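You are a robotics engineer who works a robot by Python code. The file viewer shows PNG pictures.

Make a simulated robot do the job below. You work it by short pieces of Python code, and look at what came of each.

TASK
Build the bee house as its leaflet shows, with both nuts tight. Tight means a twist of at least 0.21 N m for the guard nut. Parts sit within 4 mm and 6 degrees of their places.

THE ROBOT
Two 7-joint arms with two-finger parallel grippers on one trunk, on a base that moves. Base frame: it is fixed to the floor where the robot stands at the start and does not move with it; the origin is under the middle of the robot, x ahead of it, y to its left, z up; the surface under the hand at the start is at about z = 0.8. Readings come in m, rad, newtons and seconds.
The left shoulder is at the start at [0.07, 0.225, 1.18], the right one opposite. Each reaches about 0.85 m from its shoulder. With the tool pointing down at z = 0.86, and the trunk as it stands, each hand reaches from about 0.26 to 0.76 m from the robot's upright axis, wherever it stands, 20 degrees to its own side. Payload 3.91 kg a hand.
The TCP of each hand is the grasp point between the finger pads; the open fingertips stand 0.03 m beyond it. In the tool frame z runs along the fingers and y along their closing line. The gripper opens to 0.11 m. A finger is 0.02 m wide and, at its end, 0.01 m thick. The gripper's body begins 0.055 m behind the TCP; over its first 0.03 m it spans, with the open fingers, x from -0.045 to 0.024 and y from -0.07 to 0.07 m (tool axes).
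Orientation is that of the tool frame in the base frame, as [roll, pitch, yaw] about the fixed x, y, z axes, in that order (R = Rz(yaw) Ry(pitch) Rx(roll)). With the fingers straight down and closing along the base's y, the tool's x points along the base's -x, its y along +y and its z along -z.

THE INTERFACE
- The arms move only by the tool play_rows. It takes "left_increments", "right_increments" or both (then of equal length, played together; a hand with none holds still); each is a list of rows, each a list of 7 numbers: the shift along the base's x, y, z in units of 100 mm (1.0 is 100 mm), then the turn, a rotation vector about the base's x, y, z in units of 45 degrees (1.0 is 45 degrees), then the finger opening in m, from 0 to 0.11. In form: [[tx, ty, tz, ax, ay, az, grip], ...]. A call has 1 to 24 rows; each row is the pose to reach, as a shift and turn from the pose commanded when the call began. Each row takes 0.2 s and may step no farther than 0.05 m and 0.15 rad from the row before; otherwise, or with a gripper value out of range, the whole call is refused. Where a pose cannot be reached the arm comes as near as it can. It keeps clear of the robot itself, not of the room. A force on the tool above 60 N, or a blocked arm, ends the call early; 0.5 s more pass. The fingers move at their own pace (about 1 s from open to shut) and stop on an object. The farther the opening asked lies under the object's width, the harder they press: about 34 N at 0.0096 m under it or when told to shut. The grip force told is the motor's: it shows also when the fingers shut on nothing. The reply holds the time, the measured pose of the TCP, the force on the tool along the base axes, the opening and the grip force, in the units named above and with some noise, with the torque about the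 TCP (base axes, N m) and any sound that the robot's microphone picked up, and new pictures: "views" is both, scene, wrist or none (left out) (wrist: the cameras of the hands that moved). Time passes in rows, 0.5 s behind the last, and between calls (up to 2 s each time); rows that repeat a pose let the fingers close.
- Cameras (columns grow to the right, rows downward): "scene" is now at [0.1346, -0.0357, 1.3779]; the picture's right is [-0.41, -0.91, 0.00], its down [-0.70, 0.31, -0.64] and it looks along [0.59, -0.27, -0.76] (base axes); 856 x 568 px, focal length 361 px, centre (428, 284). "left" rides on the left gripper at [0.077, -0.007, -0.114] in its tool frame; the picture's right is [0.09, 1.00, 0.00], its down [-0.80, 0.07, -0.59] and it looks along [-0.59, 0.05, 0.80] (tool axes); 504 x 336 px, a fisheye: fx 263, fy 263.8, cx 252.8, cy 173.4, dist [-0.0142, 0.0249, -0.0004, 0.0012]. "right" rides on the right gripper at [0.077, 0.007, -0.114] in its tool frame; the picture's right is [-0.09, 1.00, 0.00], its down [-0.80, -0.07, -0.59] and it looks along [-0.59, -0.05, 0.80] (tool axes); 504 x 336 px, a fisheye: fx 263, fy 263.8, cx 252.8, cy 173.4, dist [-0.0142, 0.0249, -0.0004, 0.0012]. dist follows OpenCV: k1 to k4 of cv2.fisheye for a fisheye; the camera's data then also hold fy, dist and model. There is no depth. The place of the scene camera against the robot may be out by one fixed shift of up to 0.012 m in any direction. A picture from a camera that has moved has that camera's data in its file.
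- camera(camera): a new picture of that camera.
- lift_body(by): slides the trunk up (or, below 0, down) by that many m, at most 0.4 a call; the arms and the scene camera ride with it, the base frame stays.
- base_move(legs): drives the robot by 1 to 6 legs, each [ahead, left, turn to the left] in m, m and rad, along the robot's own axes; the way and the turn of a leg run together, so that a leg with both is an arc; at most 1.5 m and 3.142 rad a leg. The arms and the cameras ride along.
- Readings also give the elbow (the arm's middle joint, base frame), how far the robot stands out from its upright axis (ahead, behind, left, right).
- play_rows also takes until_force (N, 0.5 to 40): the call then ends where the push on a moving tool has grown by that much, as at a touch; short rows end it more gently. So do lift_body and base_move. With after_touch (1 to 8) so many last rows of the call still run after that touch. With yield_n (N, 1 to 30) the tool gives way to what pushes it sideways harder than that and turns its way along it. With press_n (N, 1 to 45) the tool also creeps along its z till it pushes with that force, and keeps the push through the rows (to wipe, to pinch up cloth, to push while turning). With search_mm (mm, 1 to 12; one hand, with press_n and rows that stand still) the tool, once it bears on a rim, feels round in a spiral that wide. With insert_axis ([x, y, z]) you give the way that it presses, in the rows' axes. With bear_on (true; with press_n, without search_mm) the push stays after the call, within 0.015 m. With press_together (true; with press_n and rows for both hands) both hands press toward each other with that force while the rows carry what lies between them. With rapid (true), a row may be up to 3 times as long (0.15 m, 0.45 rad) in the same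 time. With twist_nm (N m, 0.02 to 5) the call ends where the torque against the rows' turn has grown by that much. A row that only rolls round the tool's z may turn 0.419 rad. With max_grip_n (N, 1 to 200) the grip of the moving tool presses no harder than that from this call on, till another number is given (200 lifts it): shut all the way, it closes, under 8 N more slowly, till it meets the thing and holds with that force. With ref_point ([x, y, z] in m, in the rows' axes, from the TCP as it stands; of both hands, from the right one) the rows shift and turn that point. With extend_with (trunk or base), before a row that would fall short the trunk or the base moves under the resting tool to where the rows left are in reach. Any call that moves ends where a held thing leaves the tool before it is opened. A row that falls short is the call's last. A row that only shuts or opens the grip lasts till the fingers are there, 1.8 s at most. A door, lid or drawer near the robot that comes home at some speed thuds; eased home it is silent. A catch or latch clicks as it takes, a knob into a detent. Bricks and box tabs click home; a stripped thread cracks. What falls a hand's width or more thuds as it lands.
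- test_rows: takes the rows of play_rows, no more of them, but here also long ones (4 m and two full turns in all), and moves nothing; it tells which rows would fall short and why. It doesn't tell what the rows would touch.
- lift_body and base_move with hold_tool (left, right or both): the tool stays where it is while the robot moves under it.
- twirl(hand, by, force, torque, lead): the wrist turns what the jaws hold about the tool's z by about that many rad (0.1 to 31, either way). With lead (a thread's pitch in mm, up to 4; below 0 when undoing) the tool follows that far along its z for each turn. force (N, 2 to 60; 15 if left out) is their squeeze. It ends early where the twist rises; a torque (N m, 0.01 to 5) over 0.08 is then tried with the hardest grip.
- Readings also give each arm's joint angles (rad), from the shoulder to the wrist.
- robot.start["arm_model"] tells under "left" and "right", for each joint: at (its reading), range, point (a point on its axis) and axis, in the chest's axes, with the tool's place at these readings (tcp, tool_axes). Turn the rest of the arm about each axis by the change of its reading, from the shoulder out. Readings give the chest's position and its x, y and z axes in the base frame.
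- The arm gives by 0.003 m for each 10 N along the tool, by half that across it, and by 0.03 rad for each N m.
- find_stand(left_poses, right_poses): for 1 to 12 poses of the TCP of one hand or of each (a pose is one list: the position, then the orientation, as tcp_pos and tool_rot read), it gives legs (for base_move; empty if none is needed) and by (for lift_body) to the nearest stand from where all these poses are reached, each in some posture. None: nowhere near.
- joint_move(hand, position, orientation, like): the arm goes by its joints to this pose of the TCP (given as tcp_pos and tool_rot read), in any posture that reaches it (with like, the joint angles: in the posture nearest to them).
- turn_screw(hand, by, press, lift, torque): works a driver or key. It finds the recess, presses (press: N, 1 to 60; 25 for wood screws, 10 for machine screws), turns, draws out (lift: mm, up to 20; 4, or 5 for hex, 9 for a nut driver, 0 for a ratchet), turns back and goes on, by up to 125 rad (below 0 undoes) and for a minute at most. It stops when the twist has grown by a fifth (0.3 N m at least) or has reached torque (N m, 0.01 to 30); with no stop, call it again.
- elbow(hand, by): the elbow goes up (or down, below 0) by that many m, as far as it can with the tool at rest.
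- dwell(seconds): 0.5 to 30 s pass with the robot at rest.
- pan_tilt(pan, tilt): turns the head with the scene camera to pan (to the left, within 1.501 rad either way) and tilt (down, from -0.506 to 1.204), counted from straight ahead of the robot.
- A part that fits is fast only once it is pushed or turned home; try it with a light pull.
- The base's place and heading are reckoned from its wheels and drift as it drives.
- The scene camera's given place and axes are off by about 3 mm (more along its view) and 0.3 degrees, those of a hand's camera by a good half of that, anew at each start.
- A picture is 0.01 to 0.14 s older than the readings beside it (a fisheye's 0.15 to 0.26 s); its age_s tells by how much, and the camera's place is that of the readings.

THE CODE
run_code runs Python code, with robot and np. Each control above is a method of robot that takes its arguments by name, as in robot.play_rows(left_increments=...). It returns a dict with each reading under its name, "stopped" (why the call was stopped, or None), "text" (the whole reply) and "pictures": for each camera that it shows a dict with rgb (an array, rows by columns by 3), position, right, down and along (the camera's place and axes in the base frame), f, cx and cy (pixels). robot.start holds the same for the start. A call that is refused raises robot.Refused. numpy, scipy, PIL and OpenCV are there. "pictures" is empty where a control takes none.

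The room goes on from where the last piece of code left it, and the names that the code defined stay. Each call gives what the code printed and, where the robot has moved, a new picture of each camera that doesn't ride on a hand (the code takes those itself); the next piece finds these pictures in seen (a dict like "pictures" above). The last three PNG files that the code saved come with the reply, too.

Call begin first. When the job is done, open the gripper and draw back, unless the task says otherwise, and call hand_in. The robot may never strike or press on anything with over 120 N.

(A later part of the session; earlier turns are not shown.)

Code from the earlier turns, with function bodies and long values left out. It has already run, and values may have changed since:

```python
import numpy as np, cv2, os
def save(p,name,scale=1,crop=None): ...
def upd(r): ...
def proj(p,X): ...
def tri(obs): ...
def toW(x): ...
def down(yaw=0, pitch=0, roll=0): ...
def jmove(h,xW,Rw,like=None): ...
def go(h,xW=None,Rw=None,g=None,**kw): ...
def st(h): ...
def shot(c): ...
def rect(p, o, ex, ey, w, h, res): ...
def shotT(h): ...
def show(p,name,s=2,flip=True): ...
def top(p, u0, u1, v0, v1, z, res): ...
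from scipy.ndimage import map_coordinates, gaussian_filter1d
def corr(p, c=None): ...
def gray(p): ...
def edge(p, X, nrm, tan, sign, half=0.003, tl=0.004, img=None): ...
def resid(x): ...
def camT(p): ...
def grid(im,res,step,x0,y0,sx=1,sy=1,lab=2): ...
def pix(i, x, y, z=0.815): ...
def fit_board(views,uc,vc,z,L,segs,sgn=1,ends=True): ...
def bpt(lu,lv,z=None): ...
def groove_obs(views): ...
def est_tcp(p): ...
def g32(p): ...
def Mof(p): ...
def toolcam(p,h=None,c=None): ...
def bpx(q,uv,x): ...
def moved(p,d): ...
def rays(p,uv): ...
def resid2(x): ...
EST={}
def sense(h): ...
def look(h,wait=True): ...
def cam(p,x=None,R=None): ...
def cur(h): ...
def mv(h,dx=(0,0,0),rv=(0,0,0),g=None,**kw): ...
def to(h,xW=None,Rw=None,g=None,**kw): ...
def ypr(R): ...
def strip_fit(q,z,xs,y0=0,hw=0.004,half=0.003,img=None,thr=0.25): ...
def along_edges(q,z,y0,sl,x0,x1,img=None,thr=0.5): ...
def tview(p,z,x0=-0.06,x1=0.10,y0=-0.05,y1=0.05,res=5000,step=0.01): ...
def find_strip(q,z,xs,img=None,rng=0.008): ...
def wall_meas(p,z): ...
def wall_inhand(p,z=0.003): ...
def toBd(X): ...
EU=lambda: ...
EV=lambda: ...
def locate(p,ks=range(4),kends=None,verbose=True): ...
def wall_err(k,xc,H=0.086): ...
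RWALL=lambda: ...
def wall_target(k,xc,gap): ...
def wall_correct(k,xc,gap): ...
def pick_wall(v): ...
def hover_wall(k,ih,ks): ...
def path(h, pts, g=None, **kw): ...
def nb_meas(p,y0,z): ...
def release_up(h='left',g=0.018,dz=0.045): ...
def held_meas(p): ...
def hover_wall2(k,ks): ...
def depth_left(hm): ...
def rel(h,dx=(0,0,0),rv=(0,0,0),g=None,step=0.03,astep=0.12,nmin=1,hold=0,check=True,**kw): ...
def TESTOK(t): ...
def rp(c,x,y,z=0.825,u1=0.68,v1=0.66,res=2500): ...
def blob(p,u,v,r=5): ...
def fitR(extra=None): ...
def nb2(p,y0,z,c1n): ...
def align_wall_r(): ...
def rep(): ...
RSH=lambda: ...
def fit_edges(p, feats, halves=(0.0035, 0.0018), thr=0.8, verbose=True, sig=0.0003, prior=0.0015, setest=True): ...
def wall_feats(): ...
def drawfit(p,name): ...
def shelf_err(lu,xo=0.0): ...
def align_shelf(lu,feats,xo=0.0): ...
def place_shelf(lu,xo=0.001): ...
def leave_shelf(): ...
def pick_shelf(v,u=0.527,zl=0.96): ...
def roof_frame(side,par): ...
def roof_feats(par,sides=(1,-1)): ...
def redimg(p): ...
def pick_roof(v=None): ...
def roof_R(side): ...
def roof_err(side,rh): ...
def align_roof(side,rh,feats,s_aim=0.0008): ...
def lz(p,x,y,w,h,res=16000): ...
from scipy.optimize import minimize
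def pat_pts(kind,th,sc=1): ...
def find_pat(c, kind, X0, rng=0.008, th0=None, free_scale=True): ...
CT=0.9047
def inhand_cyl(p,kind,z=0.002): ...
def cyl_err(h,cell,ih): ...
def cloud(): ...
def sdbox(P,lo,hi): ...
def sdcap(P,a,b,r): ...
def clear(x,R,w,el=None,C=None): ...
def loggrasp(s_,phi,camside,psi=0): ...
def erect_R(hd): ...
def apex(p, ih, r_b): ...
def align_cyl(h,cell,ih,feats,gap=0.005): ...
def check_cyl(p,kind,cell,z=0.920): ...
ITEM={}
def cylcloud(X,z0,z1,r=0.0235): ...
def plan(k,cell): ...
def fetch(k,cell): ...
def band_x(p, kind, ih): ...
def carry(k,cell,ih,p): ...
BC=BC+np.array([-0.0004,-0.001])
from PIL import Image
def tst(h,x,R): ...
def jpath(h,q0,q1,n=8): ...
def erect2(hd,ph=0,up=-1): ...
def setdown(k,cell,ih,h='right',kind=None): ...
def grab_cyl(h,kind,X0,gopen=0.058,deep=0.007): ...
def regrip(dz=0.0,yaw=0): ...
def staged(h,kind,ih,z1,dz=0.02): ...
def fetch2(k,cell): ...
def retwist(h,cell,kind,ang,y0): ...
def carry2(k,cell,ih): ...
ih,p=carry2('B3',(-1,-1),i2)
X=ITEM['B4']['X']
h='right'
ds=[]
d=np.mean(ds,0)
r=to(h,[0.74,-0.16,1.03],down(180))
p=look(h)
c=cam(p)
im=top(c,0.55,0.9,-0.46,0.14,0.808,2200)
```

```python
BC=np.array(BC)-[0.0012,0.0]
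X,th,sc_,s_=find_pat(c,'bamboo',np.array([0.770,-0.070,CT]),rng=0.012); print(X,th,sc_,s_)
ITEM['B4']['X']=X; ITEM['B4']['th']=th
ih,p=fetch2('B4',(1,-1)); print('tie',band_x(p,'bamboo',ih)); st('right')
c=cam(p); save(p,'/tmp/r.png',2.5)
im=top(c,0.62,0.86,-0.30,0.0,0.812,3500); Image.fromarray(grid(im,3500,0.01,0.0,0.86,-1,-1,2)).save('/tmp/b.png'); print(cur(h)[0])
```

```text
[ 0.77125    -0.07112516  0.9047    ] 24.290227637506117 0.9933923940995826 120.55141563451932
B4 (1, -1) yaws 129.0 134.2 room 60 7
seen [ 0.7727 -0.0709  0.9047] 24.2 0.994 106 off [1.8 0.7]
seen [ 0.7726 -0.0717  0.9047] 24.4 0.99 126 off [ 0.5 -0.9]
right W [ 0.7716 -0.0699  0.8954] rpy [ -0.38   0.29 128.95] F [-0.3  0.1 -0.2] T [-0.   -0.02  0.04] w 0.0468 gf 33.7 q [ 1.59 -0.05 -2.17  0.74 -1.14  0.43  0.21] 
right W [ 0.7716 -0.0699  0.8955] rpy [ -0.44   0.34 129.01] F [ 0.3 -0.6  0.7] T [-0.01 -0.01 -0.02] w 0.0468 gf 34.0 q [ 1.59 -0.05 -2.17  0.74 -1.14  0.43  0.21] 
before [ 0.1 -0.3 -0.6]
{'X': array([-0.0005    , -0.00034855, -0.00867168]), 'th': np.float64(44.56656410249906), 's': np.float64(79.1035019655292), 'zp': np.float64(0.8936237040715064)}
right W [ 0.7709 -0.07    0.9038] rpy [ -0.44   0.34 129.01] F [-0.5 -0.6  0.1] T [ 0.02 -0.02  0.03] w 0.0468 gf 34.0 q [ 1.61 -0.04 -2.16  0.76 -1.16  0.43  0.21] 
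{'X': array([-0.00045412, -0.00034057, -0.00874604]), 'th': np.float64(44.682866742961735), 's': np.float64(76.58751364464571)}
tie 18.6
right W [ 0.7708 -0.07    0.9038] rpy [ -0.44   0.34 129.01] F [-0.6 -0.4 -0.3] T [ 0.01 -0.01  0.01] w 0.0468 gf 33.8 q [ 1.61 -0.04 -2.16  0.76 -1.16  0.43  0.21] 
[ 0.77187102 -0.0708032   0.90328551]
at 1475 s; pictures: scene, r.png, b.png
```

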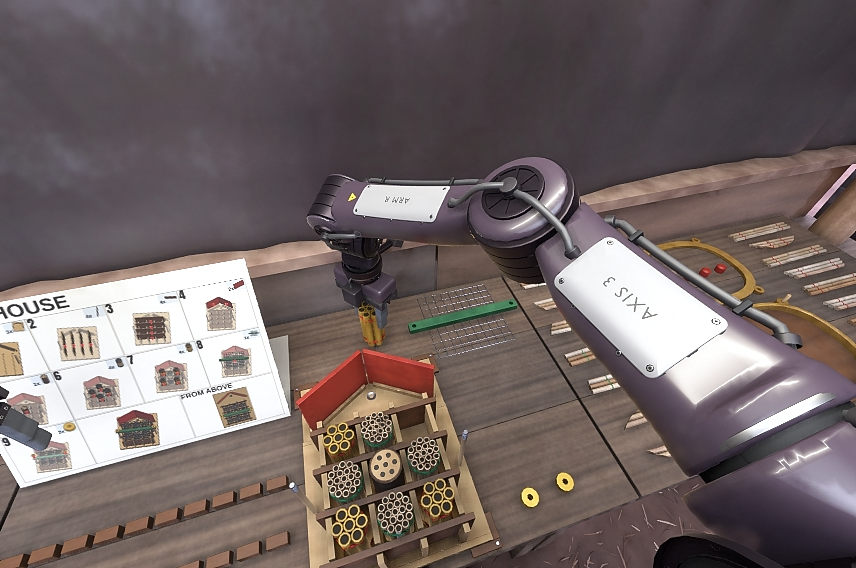

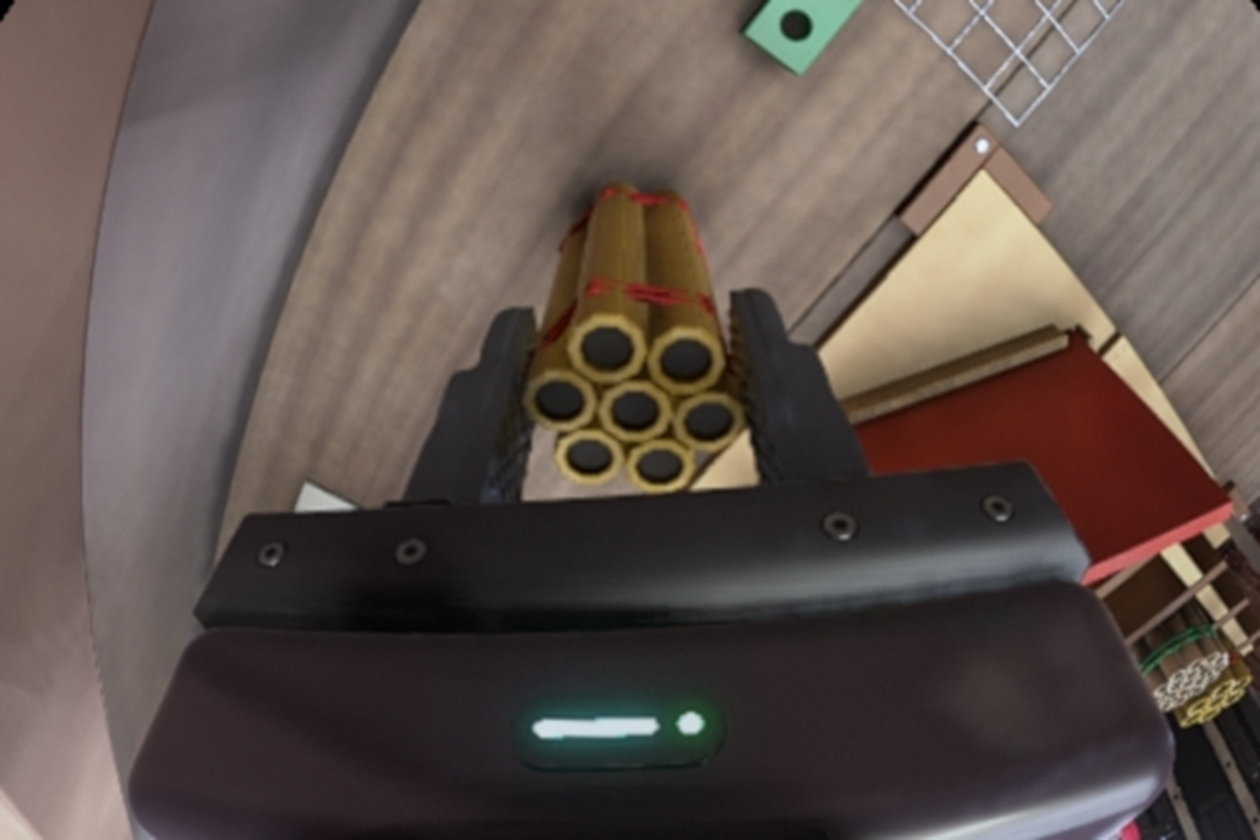

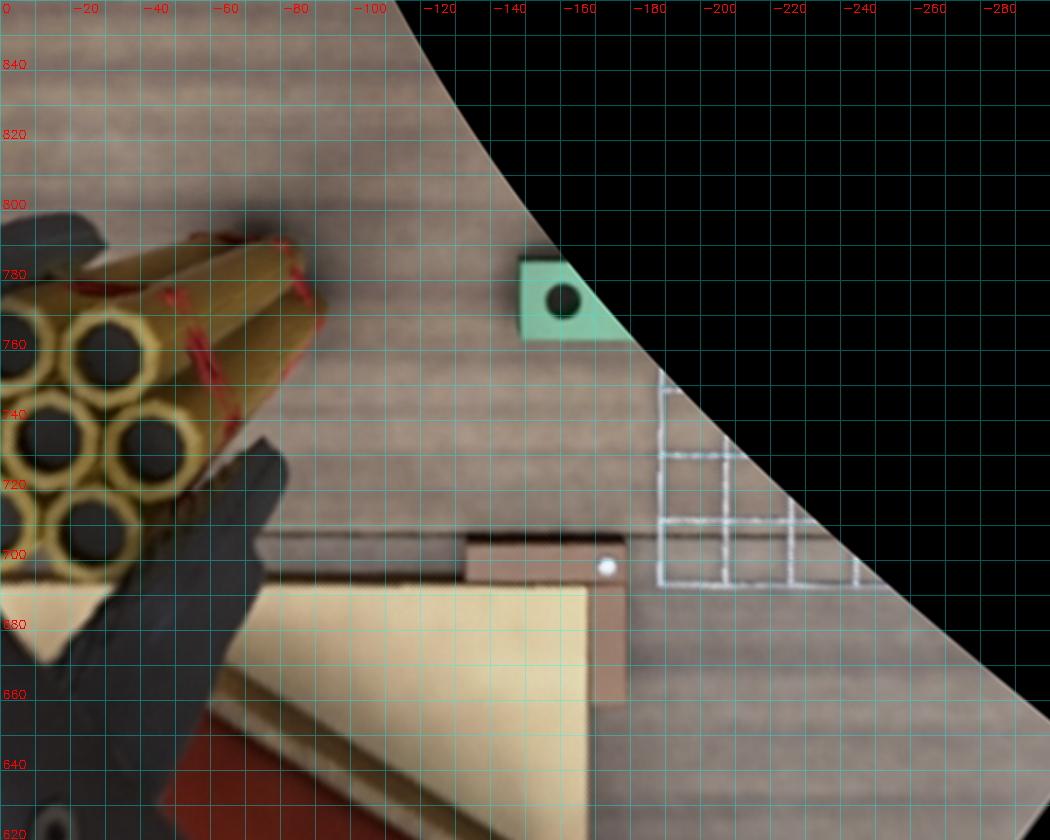

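```python
z=cur(h)[0][2]
for w in [[0.7345,-0.095],[0.7345,-0.16],[0.733,-0.215],[0.62,-0.25]]:
    r=to(h,[w[0],w[1],z],step=0.005,until_force=3); p=look(h); i2=inhand_cyl(p,'bamboo',ih['X'][2])
    print(np.round(p['xe'],4),np.round(i2['X']*1000,1),round(i2['s']),r['right_grip_width'],r['stopped']); assert not r['stopped']
    assert abs(i2['X'][2]-ih['X'][2])<0.002
i2,p=staged(h,'bamboo',ih,1.055,0.025)
ih,p=carry2('B4',(1,-1),i2); st('right')
```

```text
[ 0.7344 -0.0957  0.9034] [-0.5 -0.3 -8.7] 80 0.0468 None
[ 0.7344 -0.1595  0.903 ] [-0.3 -0.3 -9. ] 75 0.0468 None
[ 0.7329 -0.2145  0.9033] [-0.1 -0.3 -9.5] 80 0.0468 None
[ 0.6204 -0.2494  0.9029] [-0.2 -0.3 -9.1] 74 0.0468 None
0.9278 [-0.38 -0.33 -8.78] 44.5 75 0.0468 34.6 [-0.7, -0.7, -0.8]
0.9529 [-0.5  -0.35 -8.63] 44.6 78 0.0468 33.8 [-0.1, -0.1, -0.5]
0.978 [-0.34 -0.36 -8.81] 44.7 81 0.0468 33.8 [0.4, -0.1, -0.5]
1.0035 [-0.2  -0.34 -9.03] 44.7 83 0.0468 34.3 [-0.1, -0.7, 0.0]
1.0285 [-0.2  -0.34 -9.02] 44.7 89 0.0468 34.1 [-0.3, 0.0, -0.5]
1.0528 [-0.46 -0.34 -8.63] 44.7 84 0.0468 33.8 [-0.8, 0.7, -1.3]
1.0545 [-0.42 -0.34 -8.7 ] 44.7 89 0.0468 33.6 [0.4, 0.3, -0.5]
{'X': array([-0.00033643, -0.00035002, -0.00872262]), 'th': np.float64(44.71064530008708), 's': np.float64(78.15447853205879)} tie 18.6
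fit n 42 inliers u/v 19 19 d [-0.03 -0.04  1.5   0.06  0.15  1.9 ] rms 0.14
(array([ 0.00011727, -0.00110429,  0.04221745]), np.float64(-0.3693080920708667))
right W [ 0.5339 -0.096   1.0289] rpy [3.2000e-01 1.1000e-01 1.3405e+02] F [0.8 0.  0.5] T [ 0.02 -0.02  0.01] w 0.0468 gf 34.1 q [ 2.08  0.46 -2.01  2.11 -1.18  0.28  0.84]
at 1511 s; pictures: scene, b.png
```

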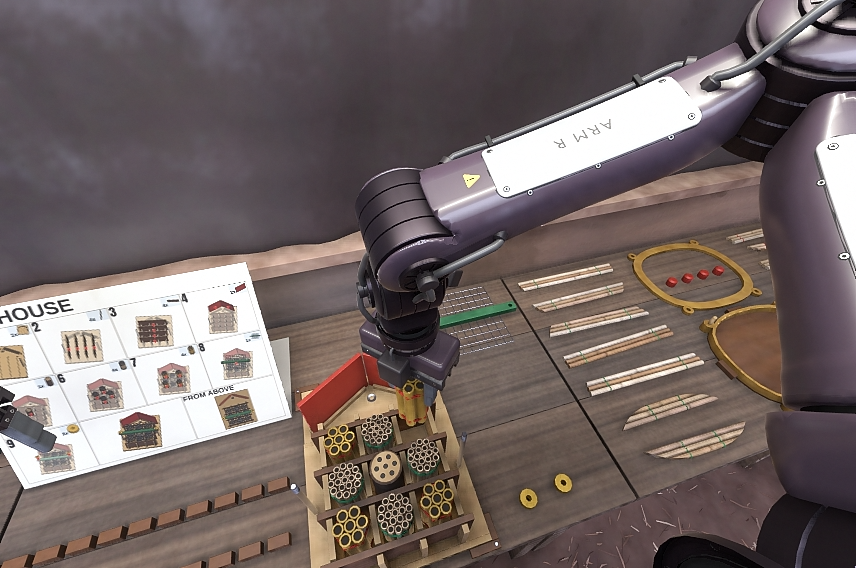

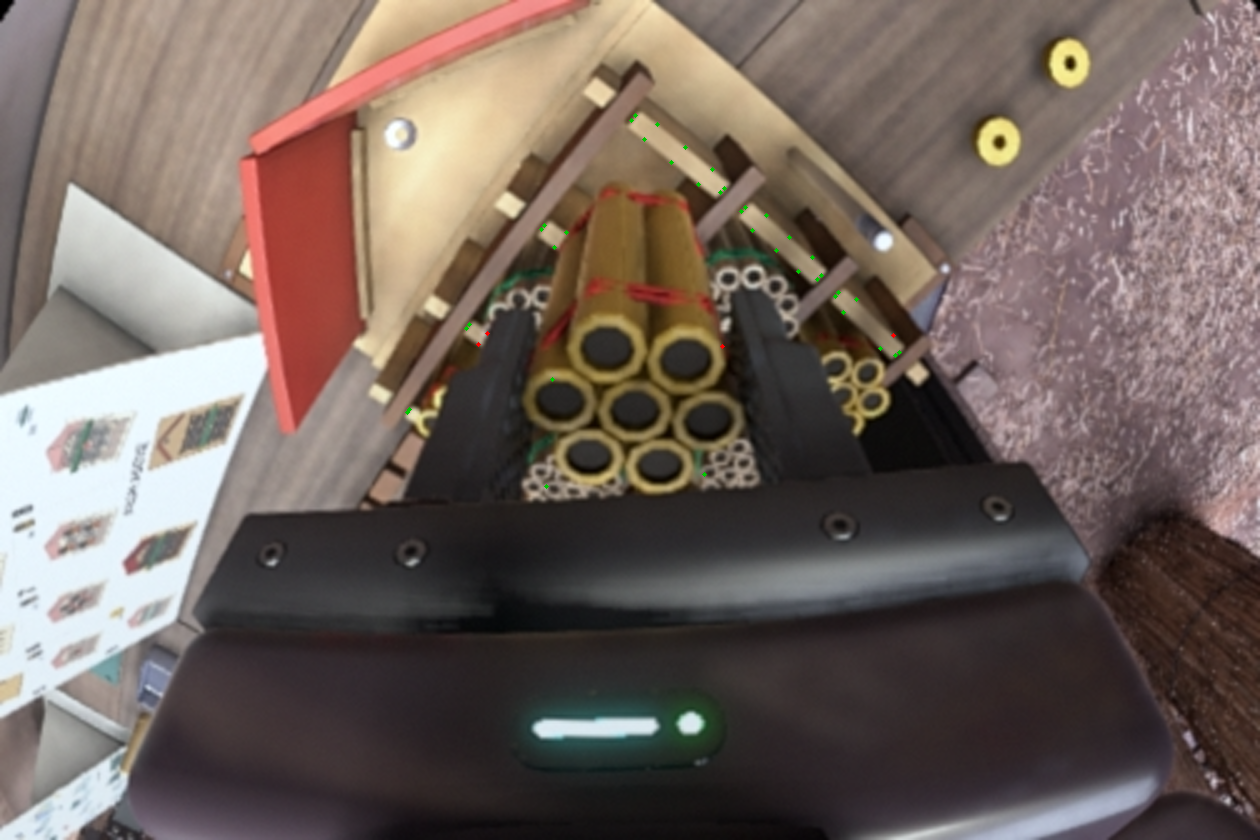

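```python
setdown('B4',(1,-1),ih)
```

```text
fit n 43 inliers u/v 19 19 d [0.01 0.66 0.65 0.05 0.17 2.1 ] rms 0.13
[ 0.22 -0.96 42.3 ] -0.3
fit n 42 inliers u/v 19 18 d [-0.02  0.72  0.57  0.01  0.24 -0.34] rms 0.14
[ 0.22 -0.15  5.04] -0.4
right W [ 0.5355 -0.0949  0.9186] rpy [3.2000e-01 6.0000e-02 1.3405e+02] F [ 0.4  1.3 -0.3] T [ 0.01 -0.02 -0.02] w 0.0468 gf 34.4 q [ 1.85  0.38 -2.17  2.01 -1.02  0.04  0.8 ] 
right W [ 0.5336 -0.0954  0.9672] rpy [4.4000e-01 6.0000e-02 1.3416e+02] F [ 0.2 -0.8  0.4] T [ 0.    0.   -0.02] w 0.0522 gf 0.0 q [ 1.97  0.41 -2.1   2.07 -1.09  0.15  0.83] 
fit n 53 inliers u/v 23 23 d [-0.77  1.36  1.72  0.12  0.14 -1.32] rms 0.17
bamboo (1, -1) offset mm [ 1.2 -0.1] top z 0.9184 angle -0.2 score 107
at 1527 s; pictures: scene, a.png
```

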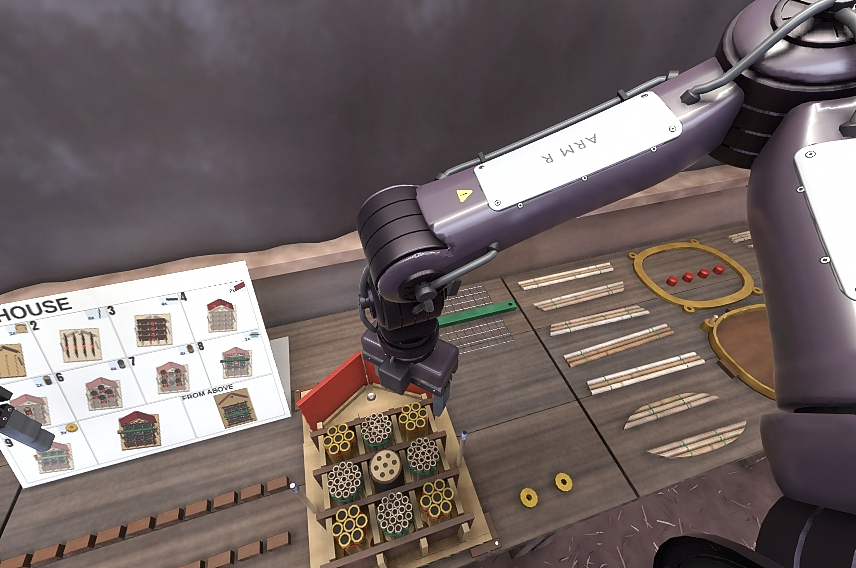

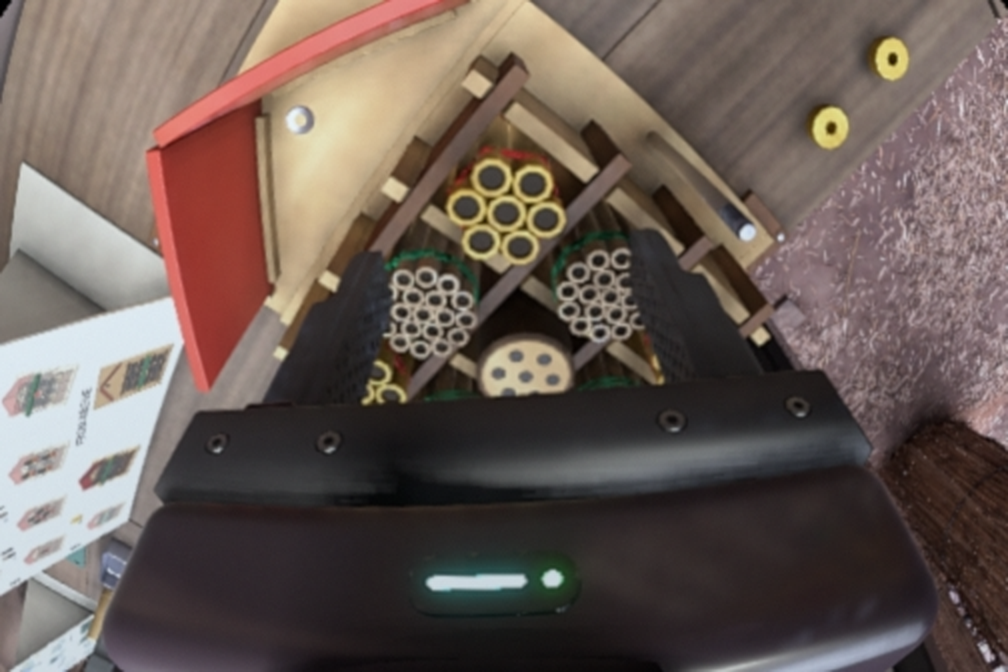

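```python
h='right'; EST[h]=None
GV=[]
r=to(h,[0.62,-0.22,1.0],down(135))
for x,y in [([0.735,-0.19,0.90],180),([0.735,-0.39,0.90],180),([0.69,-0.33,0.87],90),([0.69,-0.21,0.965],90)]:
    r=to(h,x,down(y),g=0.09,step=0.02); EST[h]=None; p=look(h); GV.append(p); st(h)
ims=[np.asarray(p['rgb']).astype(np.uint8) for p in GV]
Image.fromarray(np.vstack([np.hstack(ims[:2]),np.hstack(ims[2:])])).resize((1764,1176),Image.LANCZOS).save('/tmp/a.png')
```

```text
right W [ 0.735  -0.1888  0.9009] rpy [-2.6000e-01  6.0000e-02  1.7994e+02] F [-0.3  0.1 -0.2] T [-0.02  0.   -0.01] w 0.0905 gf 0.1 q [ 1.69  0.36 -2.19  1.21 -1.05  0.3  -0.67] 
right W [ 0.7348 -0.3892  0.9003] rpy [-3.2000e-01 -6.0000e-02 -1.7977e+02] F [ 0.3  0.2 -0.5] T [ 0.01 -0.01  0.02] w 0.0905 gf 0.2 q [ 1.68  0.7  -2.2   1.09 -1.09  0.33 -1.13] 
right W [ 0.6896 -0.3295  0.8702] rpy [ 0.38  0.34 90.33] F [-0.   1.5 -0.2] T [-0.02 -0.01 -0.03] w 0.0905 gf 0.0 q [ 1.46  0.8  -1.84  1.32 -1.22  0.01  0.53] 
right W [ 0.6897 -0.2085  0.9653] rpy [ 0.09  0.17 89.7 ] F [0.4 0.  0.2] T [ 0.01 -0.02 -0.01] w 0.0905 gf 0.1 q [ 1.77  0.59 -1.99  1.5  -1.27  0.18  0.92]
at 1542 s; pictures: scene, a.png
```

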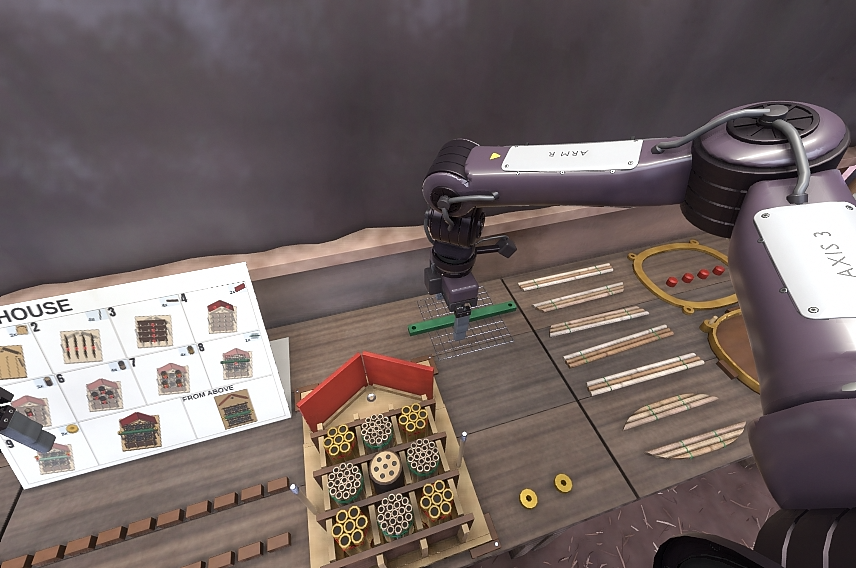

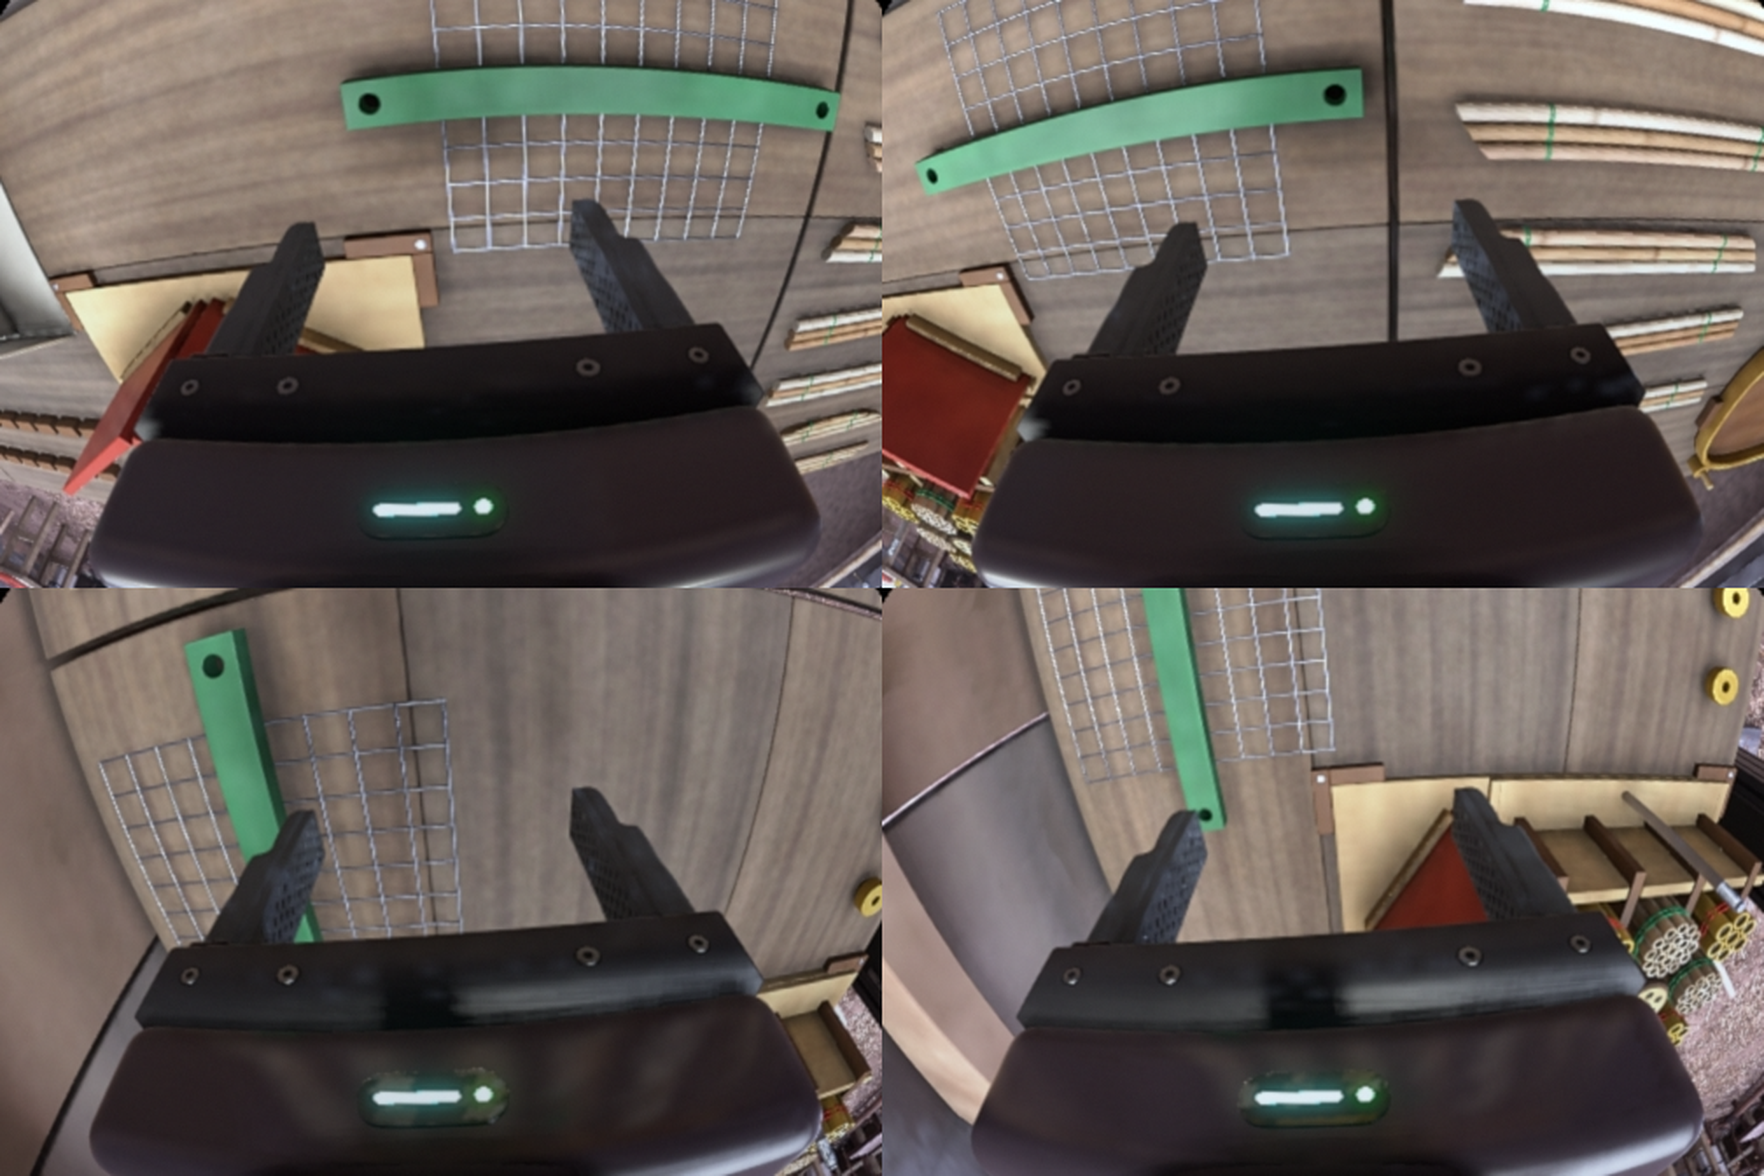

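```python
def blob(p,u,v,rad=9,chan='g',dark=True):
    a=np.asarray(p['rgb']).astype(float); g=a[...,1] if chan=='g' else a.mean(2)
    for it in range(3):
        yy,xx=np.mgrid[int(v)-rad:int(v)+rad+2,int(u)-rad:int(u)+rad+2]; w=g[yy,xx]; d=np.hypot(xx-u,yy-v)
        bg=np.median(w[(d>rad-1.5)&(d<rad)]); lo=np.percentile(w[d<rad],8 if dark else 92)
        m=np.clip(((bg-w)/(bg-lo)-0.3)/0.4,0,1)*(d<rad); u=(m*xx).sum()/m.sum(); v=(m*yy).sum()/m.sum()
    return u,v,np.sqrt(m.sum()/np.pi)
s=1.75; CV=[cam(p) for p in GV]
def pix(i,x,y): return (x-(i%2)*882)/s-0.2,(y-(i//2)*588)/s-0.2
HL=[(0,369,104,10),(1,932,176,7),(3,1205,815,5)]; HR=[(0,822,110,7),(1,1335,94,10),(2,213,666,9)]
for H in [HL,HR]:
    ob=[]
    for i,x,y,rad in H:
        u,v,rr=blob(GV[i],*pix(i,x,y),rad); ob.append((CV[i],u,v)); print(i,round(u,1),round(v,1),round(rr,2))
    print(tri(ob))
for nm,H in [('near left',[(0,454,252),(1,1030,279),(3,1335,749)]),('near right',[(0,739,237),(1,1288,255),(2,446,700)]),('far left',[(1,941,15),(3,1087,781)])]:
    print(nm,tri([(CV[i],*pix(i,x,y)) for i,x,y in H]))
im=rect(CV[2],[0.764,-0.30,0.83],[0,-1,0],[0,0,-1],0.13,0.04,8000); a=grid(im,8000,0.005,-0.30,0.83,-1,-1,2)
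im=top(CV[1],0.75,0.80,-0.43,-0.30,0.818,8000); b=grid(im,8000,0.005,-0.30,0.80,-1,-1,2)
Image.fromarray(np.vstack([a,b])).save('/tmp/a.png'); save(GV[2],'/tmp/b.png',6,crop=(80,10,260,140))
```

```text
0 210.6 58.9 6.0
1 28.2 100.3 3.39
3 184.0 129.5 3.37
(array([ 0.77445051, -0.15986816,  0.81861326]), [array([ 0.7, -0.2]), array([-0.3, -0.4]), array([0.5, 0.3])])
0 469.4 62.7 3.96
1 258.3 53.7 6.04
2 121.5 44.3 6.45
(array([ 0.77349171, -0.39538448,  0.81812679]), [array([ 0.5, -0.2]), array([-0.5, -0.2]), array([ 0.7, -0.3])])
near left (array([ 0.68591863, -0.18985992,  0.80210404]), [array([ 0.2, -0.3]), array([-0.1,  0.1]), array([0.2, 0.1])])
near right (array([ 0.6861347 , -0.36443702,  0.80369492]), [array([-0.4,  0.7]), array([ 0.1, -0.1]), array([-1. , -0.4])])
far left (array([ 0.85944349, -0.19404224,  0.80622237]), [array([-0.9, -0.5]), array([ 0.6, -0.7])])
at 1542 s; pictures: a.png, b.png
```

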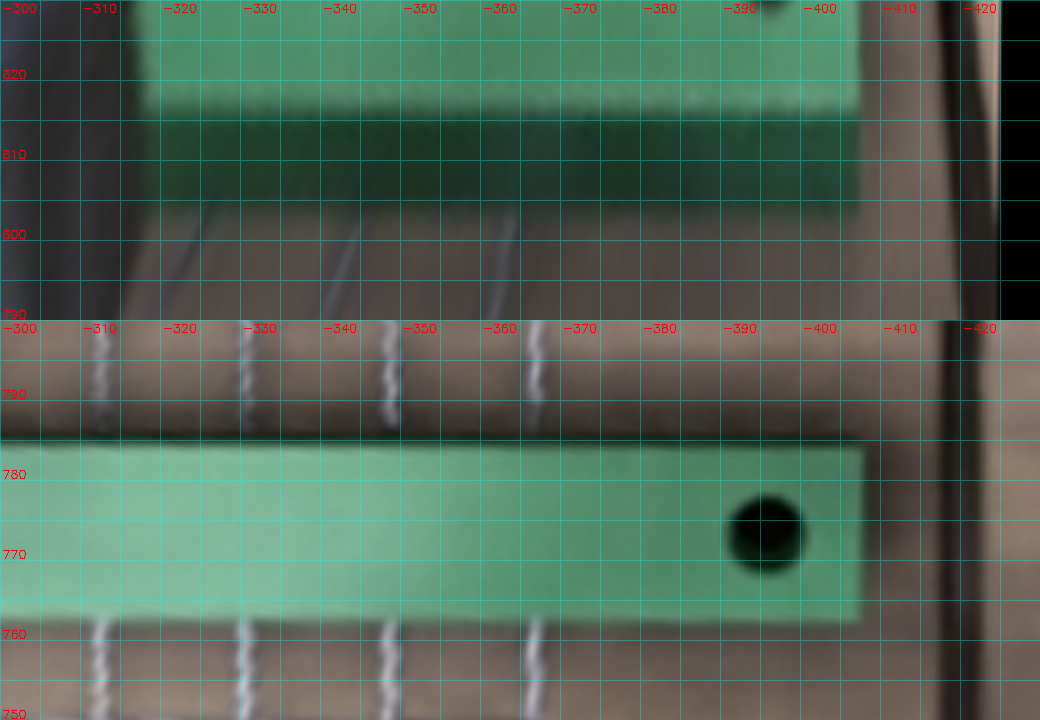

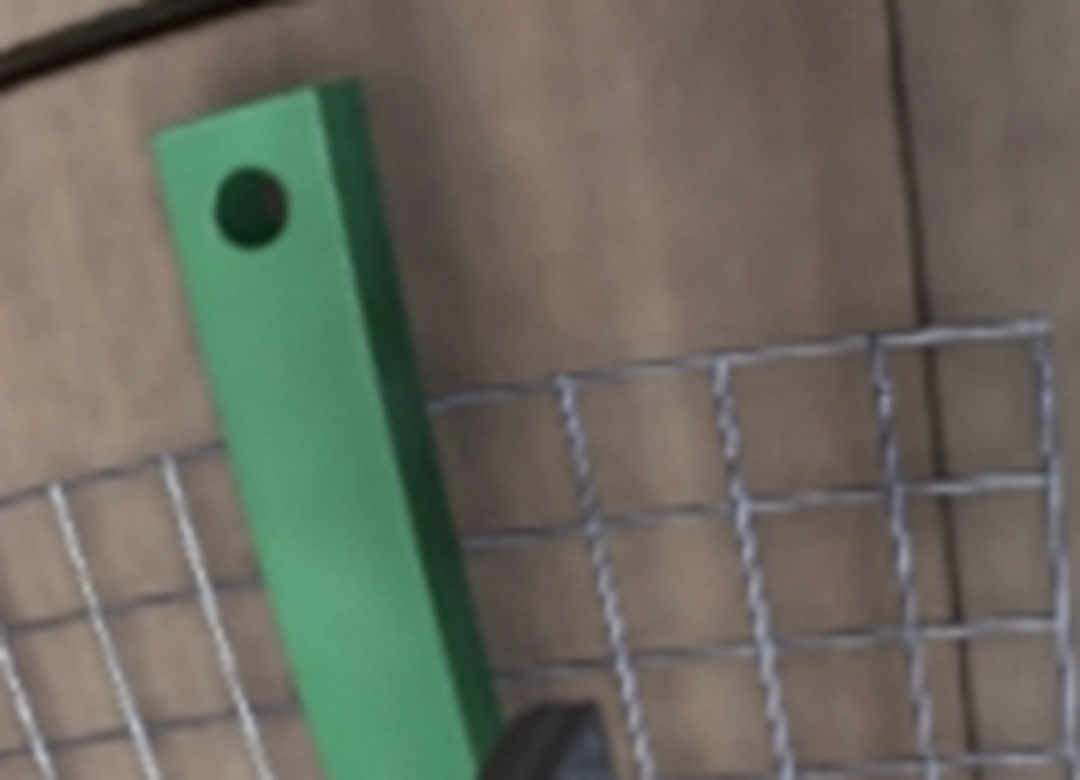

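```python
PV=[]
r=to(h,[0.62,-0.2,1.0],down(90),step=0.02)
for x,y in [([0.476,-0.09,0.99],90),([0.476,-0.17,0.99],90),([0.55,-0.11,0.985],90),([0.44,-0.11,0.985],135)]:
    r=to(h,x,down(y),g=0.09,step=0.02); EST[h]=None; p=look(h); fit_edges(p,wall_feats(),halves=(0.004,0.0018),prior=0.002); PV.append(p); st(h)
ims=[np.asarray(p['rgb']).astype(np.uint8) for p in PV]
Image.fromarray(np.vstack([np.hstack(ims[:2]),np.hstack(ims[2:])])).resize((1764,1176),Image.LANCZOS).save('/tmp/a.png')
PR=bpt(0,-0.118,0.947); out=[]
for p in PV:
    im=top(cam(p),PR[0]-0.015,PR[0]+0.015,PR[1]-0.015,PR[1]+0.015,0.947,14000); out.append(grid(im,14000,0.005,0.015,0.015,-1,-1,1))
Image.fromarray(np.hstack(out)).save('/tmp/b.png')
```

```text
fit n 61 inliers u/v 29 23 d [-0.63  0.39  0.86  0.14  0.29 -2.05] rms 0.2
right W [ 0.4761 -0.0906  0.9914] rpy [-0.21 -0.23 89.7 ] F [ 0.2 -0.3  0. ] T [-0.01 -0.    0.  ] w 0.0905 gf 0.1 q [ 1.88  0.48 -1.91  2.27 -1.25  0.08  1.76] 
fit n 37 inliers u/v 15 16 d [ 0.29  2.42  0.39 -0.04  0.01 -1.57] rms 0.22
right W [ 0.4743 -0.1683  0.9895] rpy [9.000e-02 4.000e-01 9.033e+01] F [-1.   0.5 -0.4] T [-0.02  0.02  0.01] w 0.0905 gf 0.1 q [ 1.93  0.77 -2.01  2.38 -1.27  0.05  1.55] 
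fit n 52 inliers u/v 24 24 d [-0.12  1.29  1.36  0.09  0.08 -2.84] rms 0.17
right W [ 0.5493 -0.1117  0.9851] rpy [ 0.15  0.   90.27] F [0.1 0.1 0.7] T [-0.03  0.01 -0.01] w 0.0905 gf 0.0 q [ 1.88  0.53 -1.97  2.05 -1.24  0.13  1.48] 
fit n 67 inliers u/v 33 24 d [-0.89  0.45  1.25 -0.08  0.6   0.41] rms 0.18
right W [ 0.4416 -0.1111  0.9847] rpy [-2.1000e-01  6.0000e-02  1.3479e+02] F [-0.4 -0.1  0.2] T [ 0.   -0.01  0.02] w 0.0905 gf 0.1 q [ 1.92  0.52 -1.97  2.41 -1.2   0.04  1.05]
at 1553 s; pictures: scene, a.png, b.png
```

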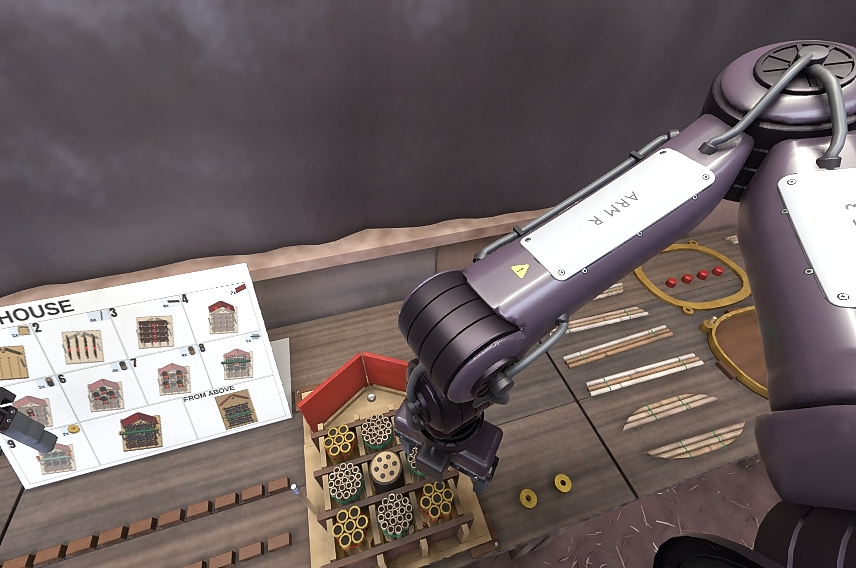

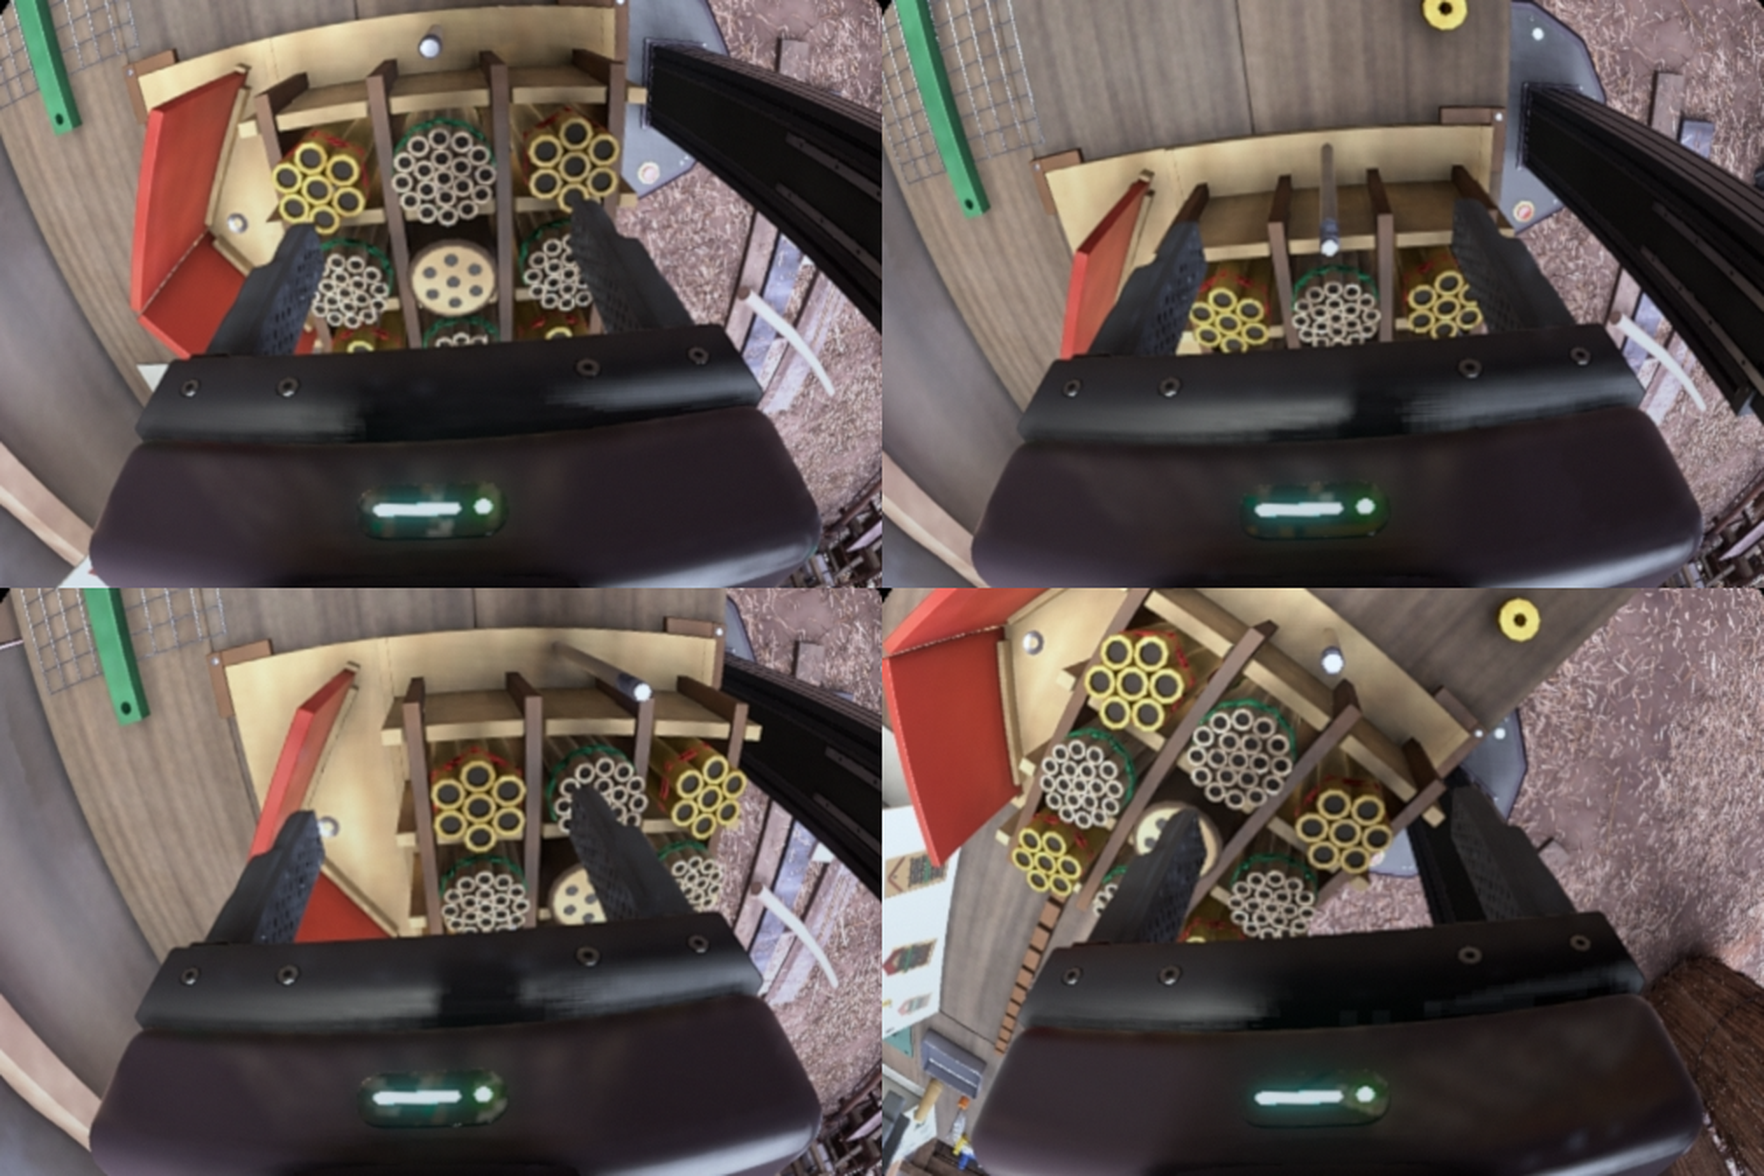

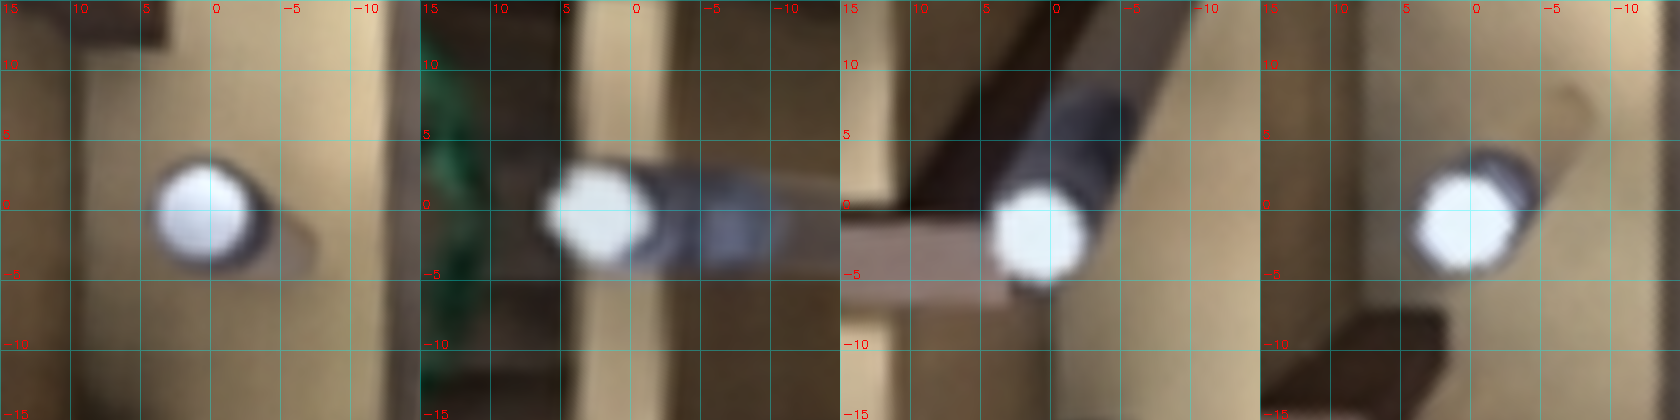

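```python
ob=[]
for i,(x,y) in enumerate([(429,46),(1329,247),(642,691),(1332,662)]):
    u,v,rr=blob(PV[i],*pix(i,x,y),8,chan='m',dark=False); ob.append((cam(PV[i]),u,v))
Xp,res=tri(ob); print(Xp,res,toBd(Xp)); PT=Xp[2]
def circ(c,X0,R0,dark=True,rng=0.003,chan=None,free=True):
    # fit a circle of radius ~R0 in the plane z=X0[2] of the camera's frame by its radial edge
    a=np.asarray(c['rgb']).astype(float); g=a.mean(2) if chan is None else a[...,chan]
    an=np.linspace(0,2*np.pi,36,endpoint=False); U=np.stack([np.cos(an),np.sin(an),0*an],1)
    def val(x,r):
        uv=proj(c,np.array([x[0],x[1],X0[2]])+U*r); return map_coordinates(g,[uv[:,1],uv[:,0]],order=1,mode='nearest')
    sg=1 if dark else -1
    def sc(x):
        r=x[2] if free else R0; d=sg*(val(x,r+0.0005)-val(x,r-0.0005)); return -np.mean(np.tanh(d/80)*80)
    ds=np.arange(-rng,rng+1e-9,0.0005); best=min(((sc([X0[0]+a_,X0[1]+b_,R0]),a_,b_) for a_ in ds for b_ in ds))
    x0=np.array([X0[0]+best[1],X0[1]+best[2],R0]); o=minimize(sc,x0,method='Nelder-Mead',options=dict(initial_simplex=np.vstack([x0,x0+np.eye(3)*0.0003]),xatol=1e-5,fatol=1e-3))
    return np.array([o.x[0],o.x[1],X0[2]]),o.x[2],-o.fun
for p in PV: print(circ(cam(p),Xp,0.0034,dark=False))
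EST[h]=None
r=to(h,[0.62,-0.26,1.0],down(100),step=0.025); r=to(h,[0.7737,-0.3306,0.92],down(89.77),g=0.04,step=0.02); r=to(h,[0.7737,-0.3306,0.862],step=0.01); st(h)
p=look(h); c=cam(p); Xh,rh,s_=circ(c,np.array([0.7735,-0.3954,0.818]),0.005,chan=1); print(Xh,rh,s_,p['Re'].inv().apply(Xh-p['xe']))
save(p,'/tmp/r.png',2.5)
im=top(c,0.72,0.83,-0.42,-0.26,0.818,6000); Image.fromarray(grid(im,6000,0.01,-0.26,0.83,-1,-1,1)).save('/tmp/b.png')
```

```text
[ 0.47550581 -0.15402865  0.9505701 ] [array([ 0.4, -0.3]), array([-0.1,  0.1]), array([ 0.1, -0.1]), array([-0.5, -0. ])] [-3.04538400e-04 -1.17931644e-01  9.50570105e-01]
(array([ 0.47551611, -0.15388058,  0.9505701 ]), np.float64(0.0030108470631955058), np.float64(64.42875513943306))
(array([ 0.47546015, -0.15378556,  0.9505701 ]), np.float64(0.0031944221297332404), np.float64(60.08032758009305))
(array([ 0.47561515, -0.15404261,  0.9505701 ]), np.float64(0.003149048000368878), np.float64(65.3657669482158))
(array([ 0.47535517, -0.15409564,  0.9505701 ]), np.float64(0.003163391260737201), np.float64(65.69124109828634))
right W [ 0.7717 -0.3312  0.8614] rpy [3.000e-02 0.000e+00 9.016e+01] F [0.7 0.  0.5] T [0.01 0.01 0.  ] w 0.0405 gf 0.0 q [ 1.52  0.44 -2.18  0.8  -1.06  0.39  0.48] 
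[ 0.77432044 -0.39566327  0.818     ] 0.0049935289607734214 54.072816023306046 [ 0.06461009 -0.00084147  0.04353976]
at 1561 s; pictures: scene, r.png, b.png
```

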